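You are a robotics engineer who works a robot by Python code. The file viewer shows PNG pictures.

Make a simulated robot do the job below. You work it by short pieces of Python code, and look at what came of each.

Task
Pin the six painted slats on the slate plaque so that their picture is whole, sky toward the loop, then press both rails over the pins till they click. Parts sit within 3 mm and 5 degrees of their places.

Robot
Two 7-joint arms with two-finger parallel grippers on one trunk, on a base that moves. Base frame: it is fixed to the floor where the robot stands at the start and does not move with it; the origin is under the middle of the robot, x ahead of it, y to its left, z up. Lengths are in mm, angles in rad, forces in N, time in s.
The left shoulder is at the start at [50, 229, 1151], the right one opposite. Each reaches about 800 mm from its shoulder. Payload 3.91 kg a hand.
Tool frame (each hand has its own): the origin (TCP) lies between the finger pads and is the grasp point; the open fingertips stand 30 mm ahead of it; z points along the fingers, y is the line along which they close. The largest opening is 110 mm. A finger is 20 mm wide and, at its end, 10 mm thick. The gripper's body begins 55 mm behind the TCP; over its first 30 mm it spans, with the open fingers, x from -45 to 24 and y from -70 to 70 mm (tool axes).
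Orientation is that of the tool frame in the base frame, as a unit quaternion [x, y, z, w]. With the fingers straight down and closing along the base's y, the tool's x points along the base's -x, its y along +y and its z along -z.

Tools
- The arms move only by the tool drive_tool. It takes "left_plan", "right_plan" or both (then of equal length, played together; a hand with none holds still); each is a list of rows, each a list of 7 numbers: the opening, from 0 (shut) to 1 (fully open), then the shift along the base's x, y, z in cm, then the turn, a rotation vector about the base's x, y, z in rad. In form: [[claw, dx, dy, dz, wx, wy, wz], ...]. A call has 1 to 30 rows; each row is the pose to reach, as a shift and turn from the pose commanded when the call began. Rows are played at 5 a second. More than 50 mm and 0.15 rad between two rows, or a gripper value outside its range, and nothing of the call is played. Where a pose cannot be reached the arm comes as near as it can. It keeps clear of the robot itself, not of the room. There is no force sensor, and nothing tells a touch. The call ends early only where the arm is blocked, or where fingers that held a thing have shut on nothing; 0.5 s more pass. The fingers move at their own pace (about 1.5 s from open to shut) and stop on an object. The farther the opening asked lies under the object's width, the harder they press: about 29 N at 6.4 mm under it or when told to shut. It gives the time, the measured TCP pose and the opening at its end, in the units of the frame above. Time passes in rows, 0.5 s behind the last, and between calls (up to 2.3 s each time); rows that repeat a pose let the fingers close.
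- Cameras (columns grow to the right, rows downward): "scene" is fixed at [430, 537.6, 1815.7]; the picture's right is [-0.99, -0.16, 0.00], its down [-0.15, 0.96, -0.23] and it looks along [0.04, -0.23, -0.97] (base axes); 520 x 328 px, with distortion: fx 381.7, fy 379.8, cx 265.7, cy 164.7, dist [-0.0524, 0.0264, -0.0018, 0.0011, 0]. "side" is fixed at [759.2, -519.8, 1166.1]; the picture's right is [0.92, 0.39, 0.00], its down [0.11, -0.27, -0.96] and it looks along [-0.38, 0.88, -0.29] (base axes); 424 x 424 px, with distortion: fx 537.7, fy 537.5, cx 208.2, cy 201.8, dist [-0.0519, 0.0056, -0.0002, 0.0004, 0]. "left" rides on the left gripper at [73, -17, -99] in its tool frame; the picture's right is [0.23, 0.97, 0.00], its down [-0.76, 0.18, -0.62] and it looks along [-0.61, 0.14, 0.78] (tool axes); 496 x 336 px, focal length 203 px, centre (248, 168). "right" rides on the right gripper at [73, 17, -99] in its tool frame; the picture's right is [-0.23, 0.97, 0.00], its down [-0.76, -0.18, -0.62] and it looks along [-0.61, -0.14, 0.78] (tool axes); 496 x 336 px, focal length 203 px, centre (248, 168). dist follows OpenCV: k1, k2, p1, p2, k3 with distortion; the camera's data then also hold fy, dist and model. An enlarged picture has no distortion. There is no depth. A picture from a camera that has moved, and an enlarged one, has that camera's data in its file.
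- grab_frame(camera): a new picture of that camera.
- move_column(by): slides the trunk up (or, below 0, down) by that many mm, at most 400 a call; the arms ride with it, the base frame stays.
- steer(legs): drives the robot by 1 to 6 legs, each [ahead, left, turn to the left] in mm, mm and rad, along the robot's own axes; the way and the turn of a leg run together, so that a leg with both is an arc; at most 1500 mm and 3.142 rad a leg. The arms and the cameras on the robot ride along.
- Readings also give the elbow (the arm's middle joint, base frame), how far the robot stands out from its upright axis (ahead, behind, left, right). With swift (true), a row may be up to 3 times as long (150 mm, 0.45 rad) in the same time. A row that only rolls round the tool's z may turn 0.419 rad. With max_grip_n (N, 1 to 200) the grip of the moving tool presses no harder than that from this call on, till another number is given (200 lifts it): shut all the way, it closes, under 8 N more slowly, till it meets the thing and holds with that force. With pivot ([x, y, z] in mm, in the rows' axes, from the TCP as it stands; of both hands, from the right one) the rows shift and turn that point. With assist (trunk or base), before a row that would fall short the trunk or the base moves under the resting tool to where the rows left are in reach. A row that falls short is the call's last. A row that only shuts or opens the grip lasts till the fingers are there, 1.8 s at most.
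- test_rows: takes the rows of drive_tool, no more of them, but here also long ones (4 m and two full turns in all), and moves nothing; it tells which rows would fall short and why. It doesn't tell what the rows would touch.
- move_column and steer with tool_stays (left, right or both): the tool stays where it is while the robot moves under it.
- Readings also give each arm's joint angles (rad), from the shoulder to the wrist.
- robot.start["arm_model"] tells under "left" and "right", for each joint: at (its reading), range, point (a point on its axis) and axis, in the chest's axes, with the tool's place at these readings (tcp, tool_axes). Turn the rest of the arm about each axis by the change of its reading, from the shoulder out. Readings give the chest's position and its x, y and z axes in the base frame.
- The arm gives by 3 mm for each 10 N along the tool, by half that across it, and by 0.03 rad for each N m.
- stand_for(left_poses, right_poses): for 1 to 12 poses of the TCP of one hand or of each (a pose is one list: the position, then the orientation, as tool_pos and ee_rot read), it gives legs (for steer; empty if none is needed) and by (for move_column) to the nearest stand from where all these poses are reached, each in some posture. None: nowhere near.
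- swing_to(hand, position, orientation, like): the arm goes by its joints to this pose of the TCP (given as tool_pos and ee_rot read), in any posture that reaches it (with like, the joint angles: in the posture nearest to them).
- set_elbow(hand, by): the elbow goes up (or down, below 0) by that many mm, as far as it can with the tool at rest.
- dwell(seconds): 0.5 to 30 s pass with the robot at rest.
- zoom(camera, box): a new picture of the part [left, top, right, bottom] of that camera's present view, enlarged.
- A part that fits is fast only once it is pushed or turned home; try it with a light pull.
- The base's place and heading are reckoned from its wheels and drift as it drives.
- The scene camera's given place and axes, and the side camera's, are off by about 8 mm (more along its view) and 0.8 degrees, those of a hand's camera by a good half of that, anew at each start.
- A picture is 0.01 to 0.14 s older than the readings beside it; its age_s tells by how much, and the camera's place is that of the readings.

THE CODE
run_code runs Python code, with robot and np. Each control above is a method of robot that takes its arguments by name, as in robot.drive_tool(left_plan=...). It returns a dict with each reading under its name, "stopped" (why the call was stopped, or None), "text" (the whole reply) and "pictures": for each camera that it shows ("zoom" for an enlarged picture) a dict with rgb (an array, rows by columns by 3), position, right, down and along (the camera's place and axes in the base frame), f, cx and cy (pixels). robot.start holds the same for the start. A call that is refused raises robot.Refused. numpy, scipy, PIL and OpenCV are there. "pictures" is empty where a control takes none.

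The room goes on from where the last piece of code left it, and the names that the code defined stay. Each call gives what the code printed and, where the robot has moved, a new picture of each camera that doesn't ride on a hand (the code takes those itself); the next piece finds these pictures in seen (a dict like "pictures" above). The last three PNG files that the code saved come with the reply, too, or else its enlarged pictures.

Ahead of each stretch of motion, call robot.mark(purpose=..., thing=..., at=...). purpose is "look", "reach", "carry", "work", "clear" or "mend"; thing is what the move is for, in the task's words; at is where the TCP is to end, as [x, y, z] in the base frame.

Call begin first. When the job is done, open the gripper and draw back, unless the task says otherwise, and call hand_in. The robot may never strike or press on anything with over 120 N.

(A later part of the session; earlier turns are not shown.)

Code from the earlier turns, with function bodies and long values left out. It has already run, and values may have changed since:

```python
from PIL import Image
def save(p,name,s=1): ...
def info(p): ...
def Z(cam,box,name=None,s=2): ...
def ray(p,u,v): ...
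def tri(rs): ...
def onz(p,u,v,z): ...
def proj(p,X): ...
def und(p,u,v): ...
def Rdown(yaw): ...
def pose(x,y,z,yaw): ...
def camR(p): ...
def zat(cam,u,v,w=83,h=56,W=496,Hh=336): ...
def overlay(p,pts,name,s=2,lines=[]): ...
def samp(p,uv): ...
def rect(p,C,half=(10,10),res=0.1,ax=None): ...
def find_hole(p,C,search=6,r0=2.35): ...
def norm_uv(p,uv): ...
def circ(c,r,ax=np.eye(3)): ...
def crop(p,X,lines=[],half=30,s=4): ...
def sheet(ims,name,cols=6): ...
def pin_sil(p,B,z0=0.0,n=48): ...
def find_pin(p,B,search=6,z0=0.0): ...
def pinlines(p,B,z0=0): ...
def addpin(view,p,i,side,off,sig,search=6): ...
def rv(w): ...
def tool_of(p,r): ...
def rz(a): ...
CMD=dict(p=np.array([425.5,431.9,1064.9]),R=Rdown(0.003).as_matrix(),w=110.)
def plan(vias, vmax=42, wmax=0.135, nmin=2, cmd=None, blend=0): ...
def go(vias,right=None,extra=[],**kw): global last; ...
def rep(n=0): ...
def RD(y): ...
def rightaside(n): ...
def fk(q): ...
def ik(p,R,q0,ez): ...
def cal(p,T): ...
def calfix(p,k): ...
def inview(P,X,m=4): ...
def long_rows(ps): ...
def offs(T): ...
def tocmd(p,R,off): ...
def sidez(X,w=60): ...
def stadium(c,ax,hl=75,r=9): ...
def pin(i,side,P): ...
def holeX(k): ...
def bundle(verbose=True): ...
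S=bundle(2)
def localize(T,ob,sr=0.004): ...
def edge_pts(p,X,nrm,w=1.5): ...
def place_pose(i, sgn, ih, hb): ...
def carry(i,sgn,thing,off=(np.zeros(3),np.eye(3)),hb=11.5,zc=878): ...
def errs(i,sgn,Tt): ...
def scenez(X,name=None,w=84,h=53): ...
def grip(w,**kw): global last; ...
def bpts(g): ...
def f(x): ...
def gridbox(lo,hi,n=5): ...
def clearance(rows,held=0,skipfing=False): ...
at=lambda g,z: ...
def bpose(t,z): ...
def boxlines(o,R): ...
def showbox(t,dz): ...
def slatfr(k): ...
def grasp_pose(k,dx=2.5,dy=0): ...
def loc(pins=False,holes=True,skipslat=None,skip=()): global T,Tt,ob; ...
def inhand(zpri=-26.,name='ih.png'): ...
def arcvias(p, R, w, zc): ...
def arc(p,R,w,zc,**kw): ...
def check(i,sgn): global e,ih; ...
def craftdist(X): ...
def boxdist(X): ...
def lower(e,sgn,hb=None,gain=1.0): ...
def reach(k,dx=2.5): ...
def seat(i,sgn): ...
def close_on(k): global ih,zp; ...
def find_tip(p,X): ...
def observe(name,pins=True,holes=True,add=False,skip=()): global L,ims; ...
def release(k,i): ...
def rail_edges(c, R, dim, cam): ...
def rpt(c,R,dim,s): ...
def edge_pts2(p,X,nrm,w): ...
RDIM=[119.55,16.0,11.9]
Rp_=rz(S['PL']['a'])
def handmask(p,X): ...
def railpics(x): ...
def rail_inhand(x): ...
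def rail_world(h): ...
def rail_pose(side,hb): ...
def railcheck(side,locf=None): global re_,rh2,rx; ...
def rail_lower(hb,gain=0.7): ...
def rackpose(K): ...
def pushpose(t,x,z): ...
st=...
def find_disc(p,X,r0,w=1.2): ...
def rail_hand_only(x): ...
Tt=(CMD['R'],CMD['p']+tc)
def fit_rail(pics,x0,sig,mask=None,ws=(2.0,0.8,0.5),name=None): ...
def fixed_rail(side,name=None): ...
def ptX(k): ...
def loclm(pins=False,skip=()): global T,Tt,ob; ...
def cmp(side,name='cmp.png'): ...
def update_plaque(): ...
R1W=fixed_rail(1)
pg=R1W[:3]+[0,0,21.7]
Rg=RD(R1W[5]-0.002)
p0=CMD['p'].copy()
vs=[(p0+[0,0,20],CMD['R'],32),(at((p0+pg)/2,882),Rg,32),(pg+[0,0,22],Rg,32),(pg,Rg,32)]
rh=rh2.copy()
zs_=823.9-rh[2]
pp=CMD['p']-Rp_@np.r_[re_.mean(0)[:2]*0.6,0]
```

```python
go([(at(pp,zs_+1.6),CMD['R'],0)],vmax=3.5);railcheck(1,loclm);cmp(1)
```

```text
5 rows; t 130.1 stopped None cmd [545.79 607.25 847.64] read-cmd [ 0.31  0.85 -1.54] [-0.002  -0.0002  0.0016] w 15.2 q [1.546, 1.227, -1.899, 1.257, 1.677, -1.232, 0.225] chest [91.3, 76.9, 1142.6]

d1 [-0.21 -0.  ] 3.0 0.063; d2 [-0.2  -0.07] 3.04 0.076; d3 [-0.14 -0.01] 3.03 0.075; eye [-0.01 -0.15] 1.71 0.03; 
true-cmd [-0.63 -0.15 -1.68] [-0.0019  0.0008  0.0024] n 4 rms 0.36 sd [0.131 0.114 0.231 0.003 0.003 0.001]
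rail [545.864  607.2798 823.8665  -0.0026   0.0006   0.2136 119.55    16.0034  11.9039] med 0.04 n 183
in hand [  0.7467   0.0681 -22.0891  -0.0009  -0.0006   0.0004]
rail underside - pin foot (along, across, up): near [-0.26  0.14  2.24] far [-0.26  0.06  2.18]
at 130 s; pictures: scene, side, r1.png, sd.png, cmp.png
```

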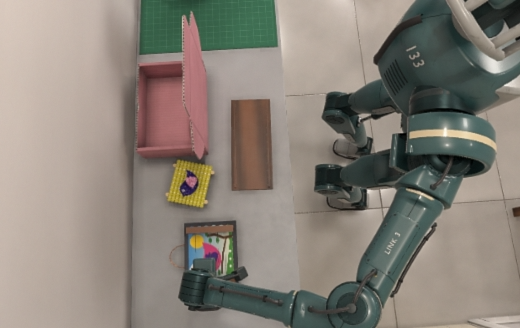

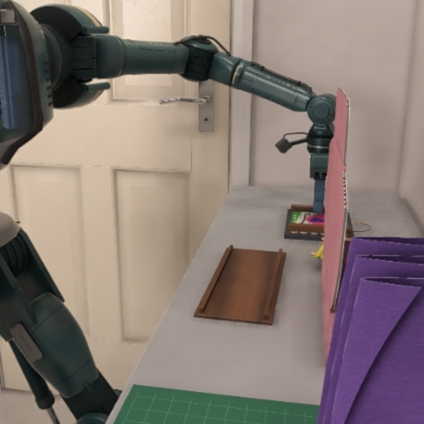

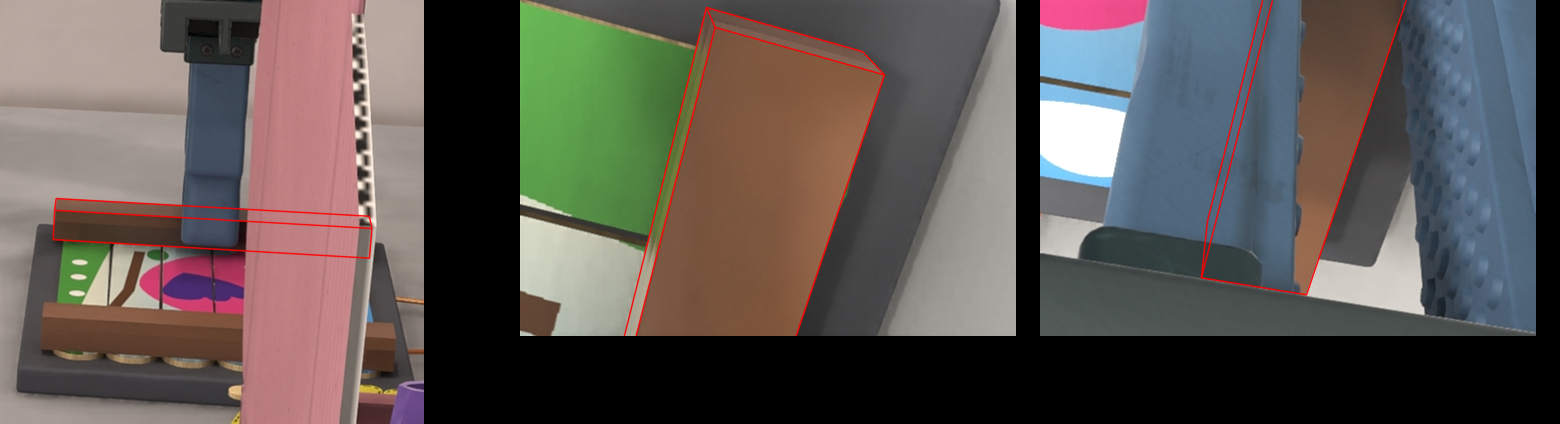

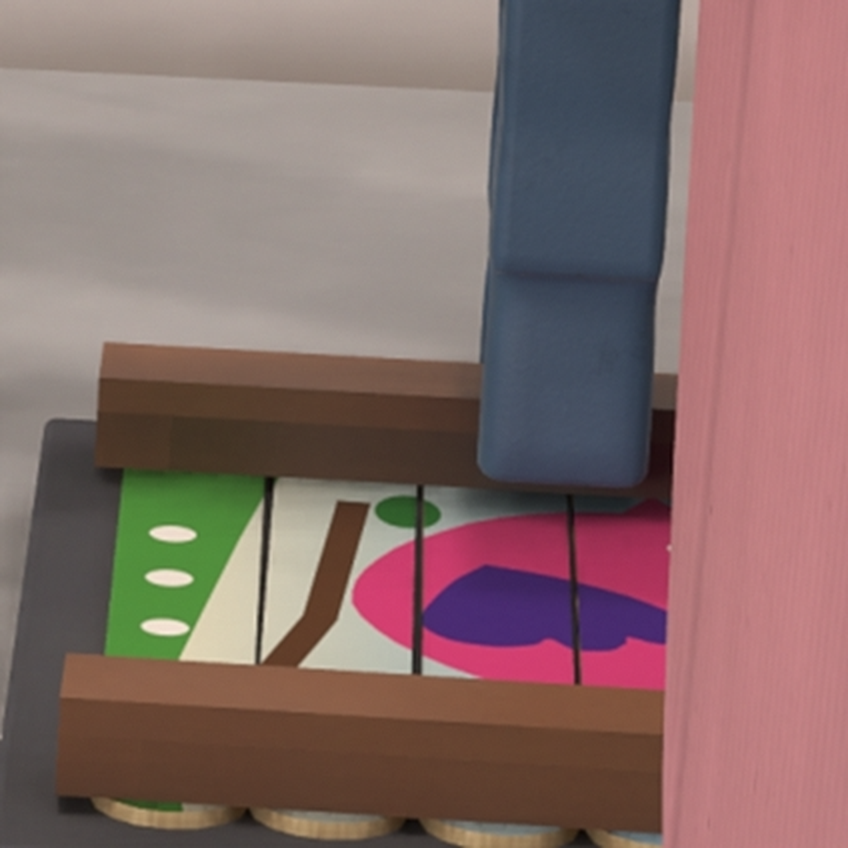

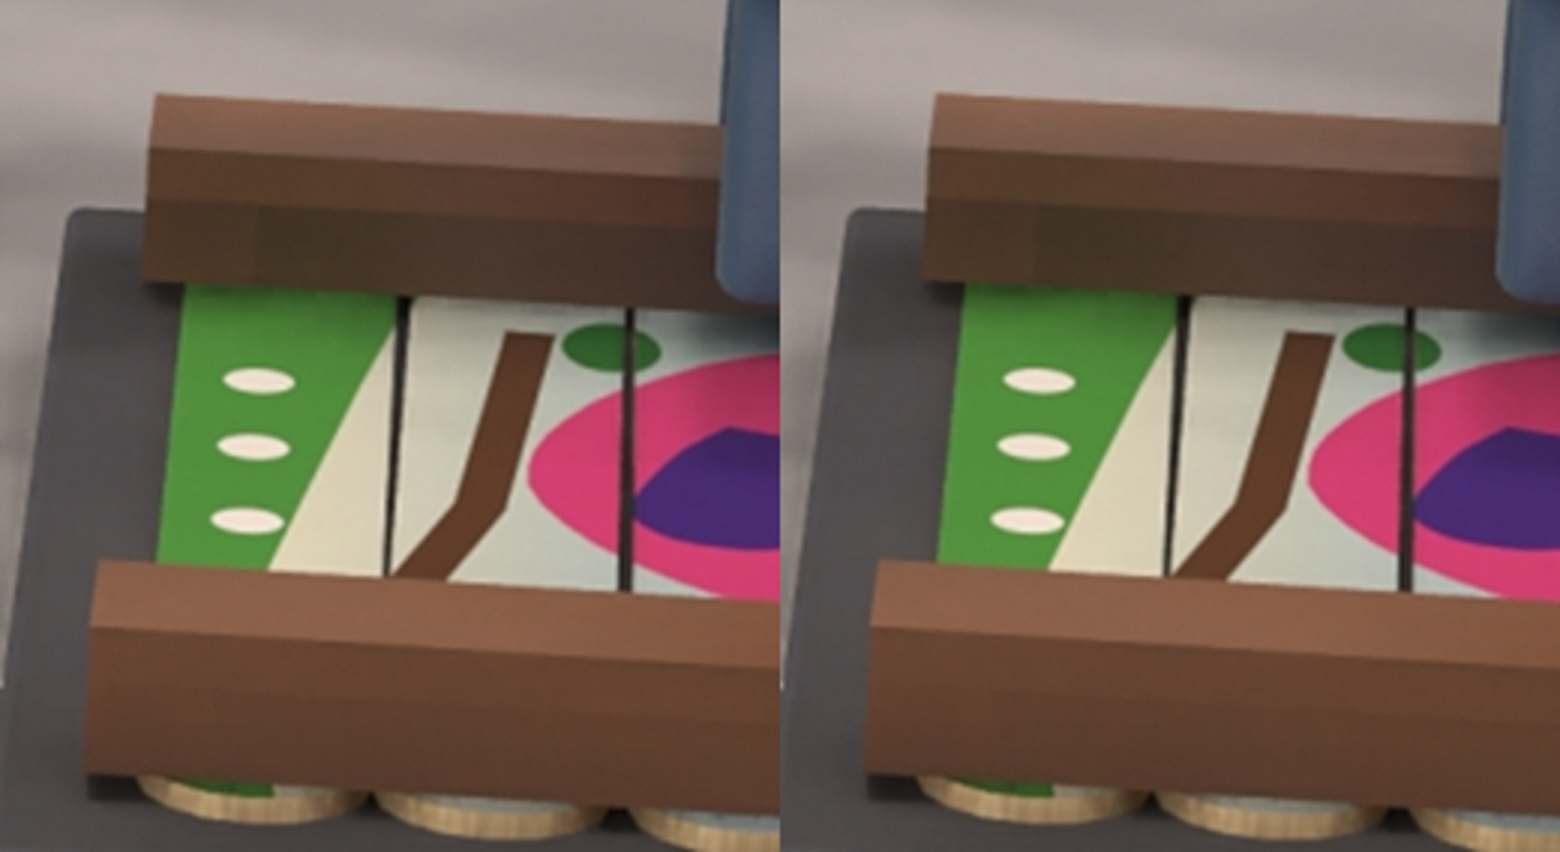

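```python
end=np.array([400,560,990.])
robot.mark(purpose="clear",thing="first rail",at=end.tolist());grip(34)
vs=[(CMD['p']+[0,0,45],CMD['R'],55),(end,CMD['R'],110)]
rows=plan(vs,vmax=32);t_=robot.test_rows(left_plan=rows)['text'];assert 'every row' in t_ and clearance(rows).min()>80,t_
go(vs,vmax=32)
update_plaque()
for side in(-1,1):
    x=fixed_rail(side);print('rail',side,'centre - pin row (along, across), underside over plaque',(Rp_.T@(x[:3]-[0,0,RDIM[2]]-pin(2.5,side,S['PL']))).round(2),'turn deg',np.degrees(x[5]-S['PL']['a']).round(2),'pitch',np.degrees(x[4]).round(2))
scenez(S['PL']['c'],'sc.png',120,76);save(sidez(S['PL']['c']+[0,0,5],80),'sd.png',2)
now=robot.grab_frame(camera='scene')['pictures']['scene'];nows=robot.grab_frame(camera='side')['pictures']['side']
top=np.hstack([st['scene']['rgb'][:,110:322],now['rgb'][:,110:322]]);top=np.array(Image.fromarray(top).resize((848,656),Image.BICUBIC))
Image.fromarray(np.vstack([top,np.hstack([st['side']['rgb'],nows['rgb']])])).save('all.png')
```

```text
1 rows; t 130.9 stopped None cmd [545.79 607.25 847.64] read-cmd [0.01 1.35 0.76] [-0.0018 -0.0022  0.0016] w 34.0 q [1.55, 1.227, -1.897, 1.258, 1.676, -1.237, 0.225] chest [91.0, 76.7, 1142.8]
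9 rows; t 133.1 stopped None cmd [400. 560. 990.] read-cmd [-1.9  3.5 -1.1] [ 0.0022 -0.0018  0.0036] w 107.8 q [1.887, 1.751, -1.724, 1.986, 1.581, -1.735, 0.452] chest [89.4, 76.0, 1143.7]
d1 [ 0.15 -0.05  0.  ]; d2 [ 0.08 -0.01  0.  ]; d3 [ 0.07 -0.06  0.  ]; eye [0.01 0.07 0.  ]; plaque shift [ 0.0792 -0.0136  0.    ]
rail [573.5311 482.8273 823.9169  -0.0002  -0.       0.2135 119.5467  16.0003  11.9035] med 0.052 n 334
rail -1 centre - pin row (along, across), underside over plaque [0.22 0.15 2.26] turn deg -0.06 pitch -0.0
rail [546.0206 607.2496 823.941    0.0003   0.0006   0.2178 119.5456  15.9977  11.9039] med 0.061 n 338
rail 1 centre - pin row (along, across), underside over plaque [-0.18  0.1   2.29] turn deg 0.19 pitch 0.03
Traceback (most recent call last):
  File "code85", line 11, in <module>
    top=np.hstack([st['scene']['rgb'][:,110:322],now['rgb'][:,110:322]]);top=np.array(Image.fromarray(top).resize((848,656),Image.BICUBIC))
                   ~~^^^^^^^^^
IndexError: invalid index to scalar variable.
at 133 s; pictures: scene, side, sc.png, sd.png
```

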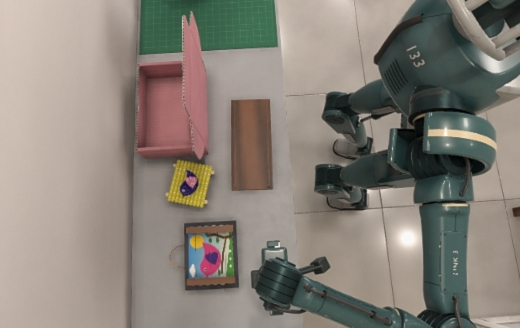

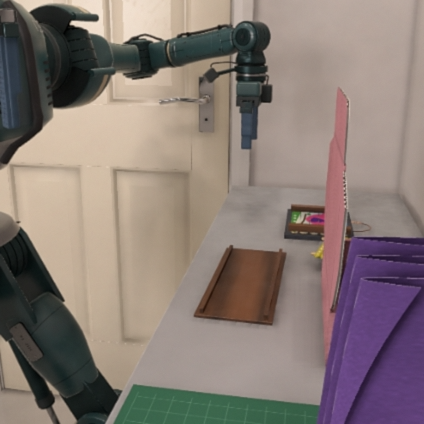

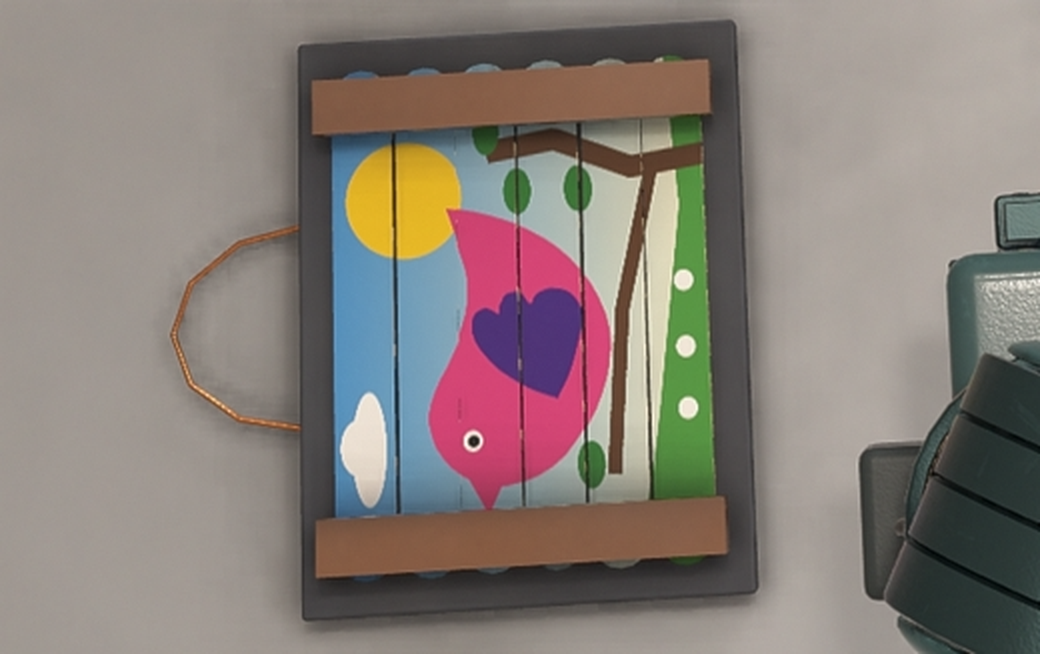

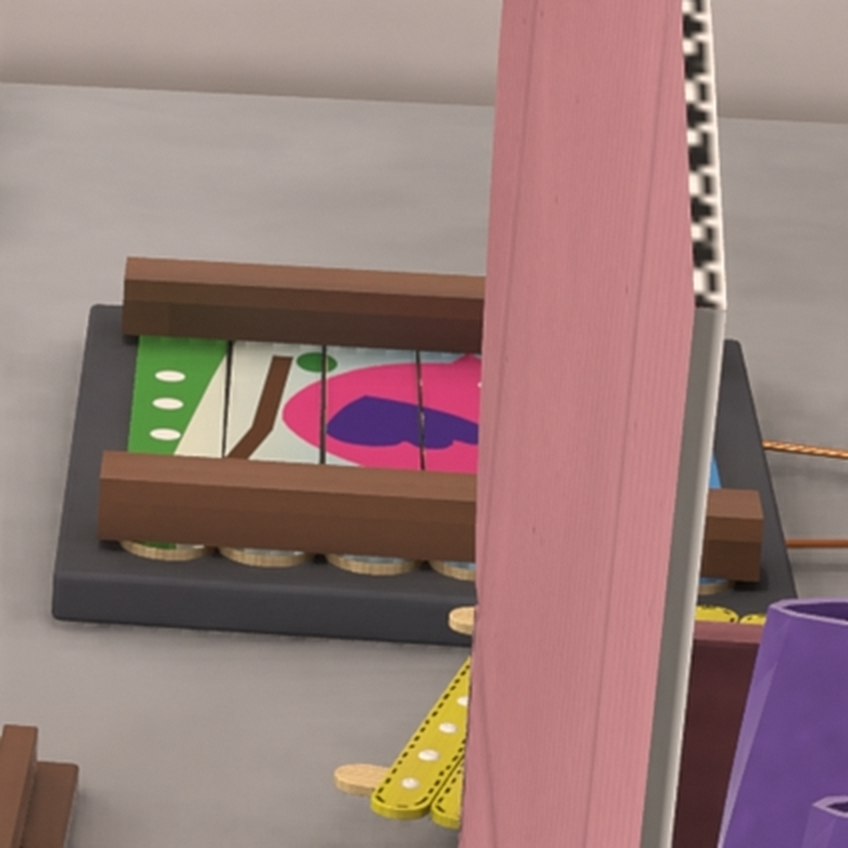

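```python
s0=robot.start['pictures']
top=np.hstack([s0['scene']['rgb'][:,110:322],now['rgb'][:,110:322]]);top=np.array(Image.fromarray(top).resize((848,656),Image.BICUBIC))
Image.fromarray(np.vstack([top,np.hstack([s0['side']['rgb'],nows['rgb']])])).save('all.png')
for side in(-1,1): fixed_rail(side)
```

```text
rail [573.5316 482.8223 823.9169  -0.0002   0.0002   0.2134 119.5469  15.9994  11.9029] med 0.051 n 334
rail [546.0149 607.2473 823.937    0.0003   0.0006   0.2177 119.5456  15.9984  11.9041] med 0.062 n 339
at 133 s; pictures: all.png
```

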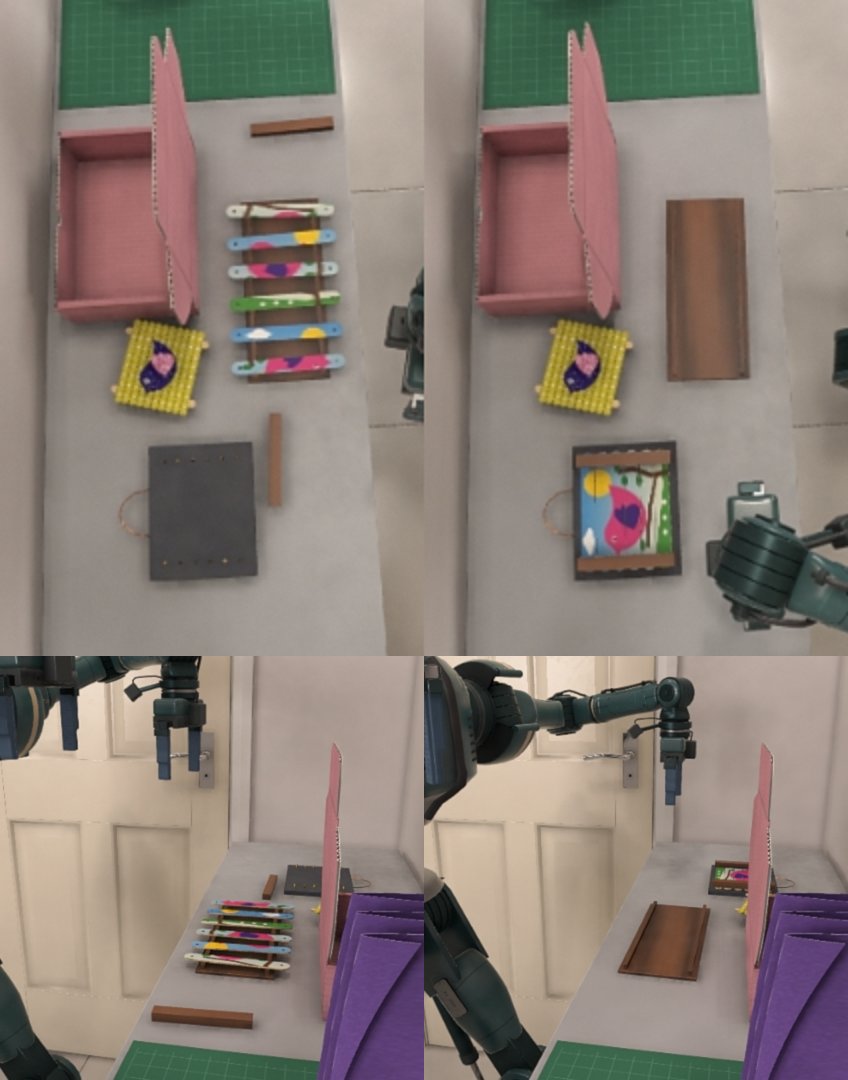

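Request:
hand_in()

```text
Handed in.
```

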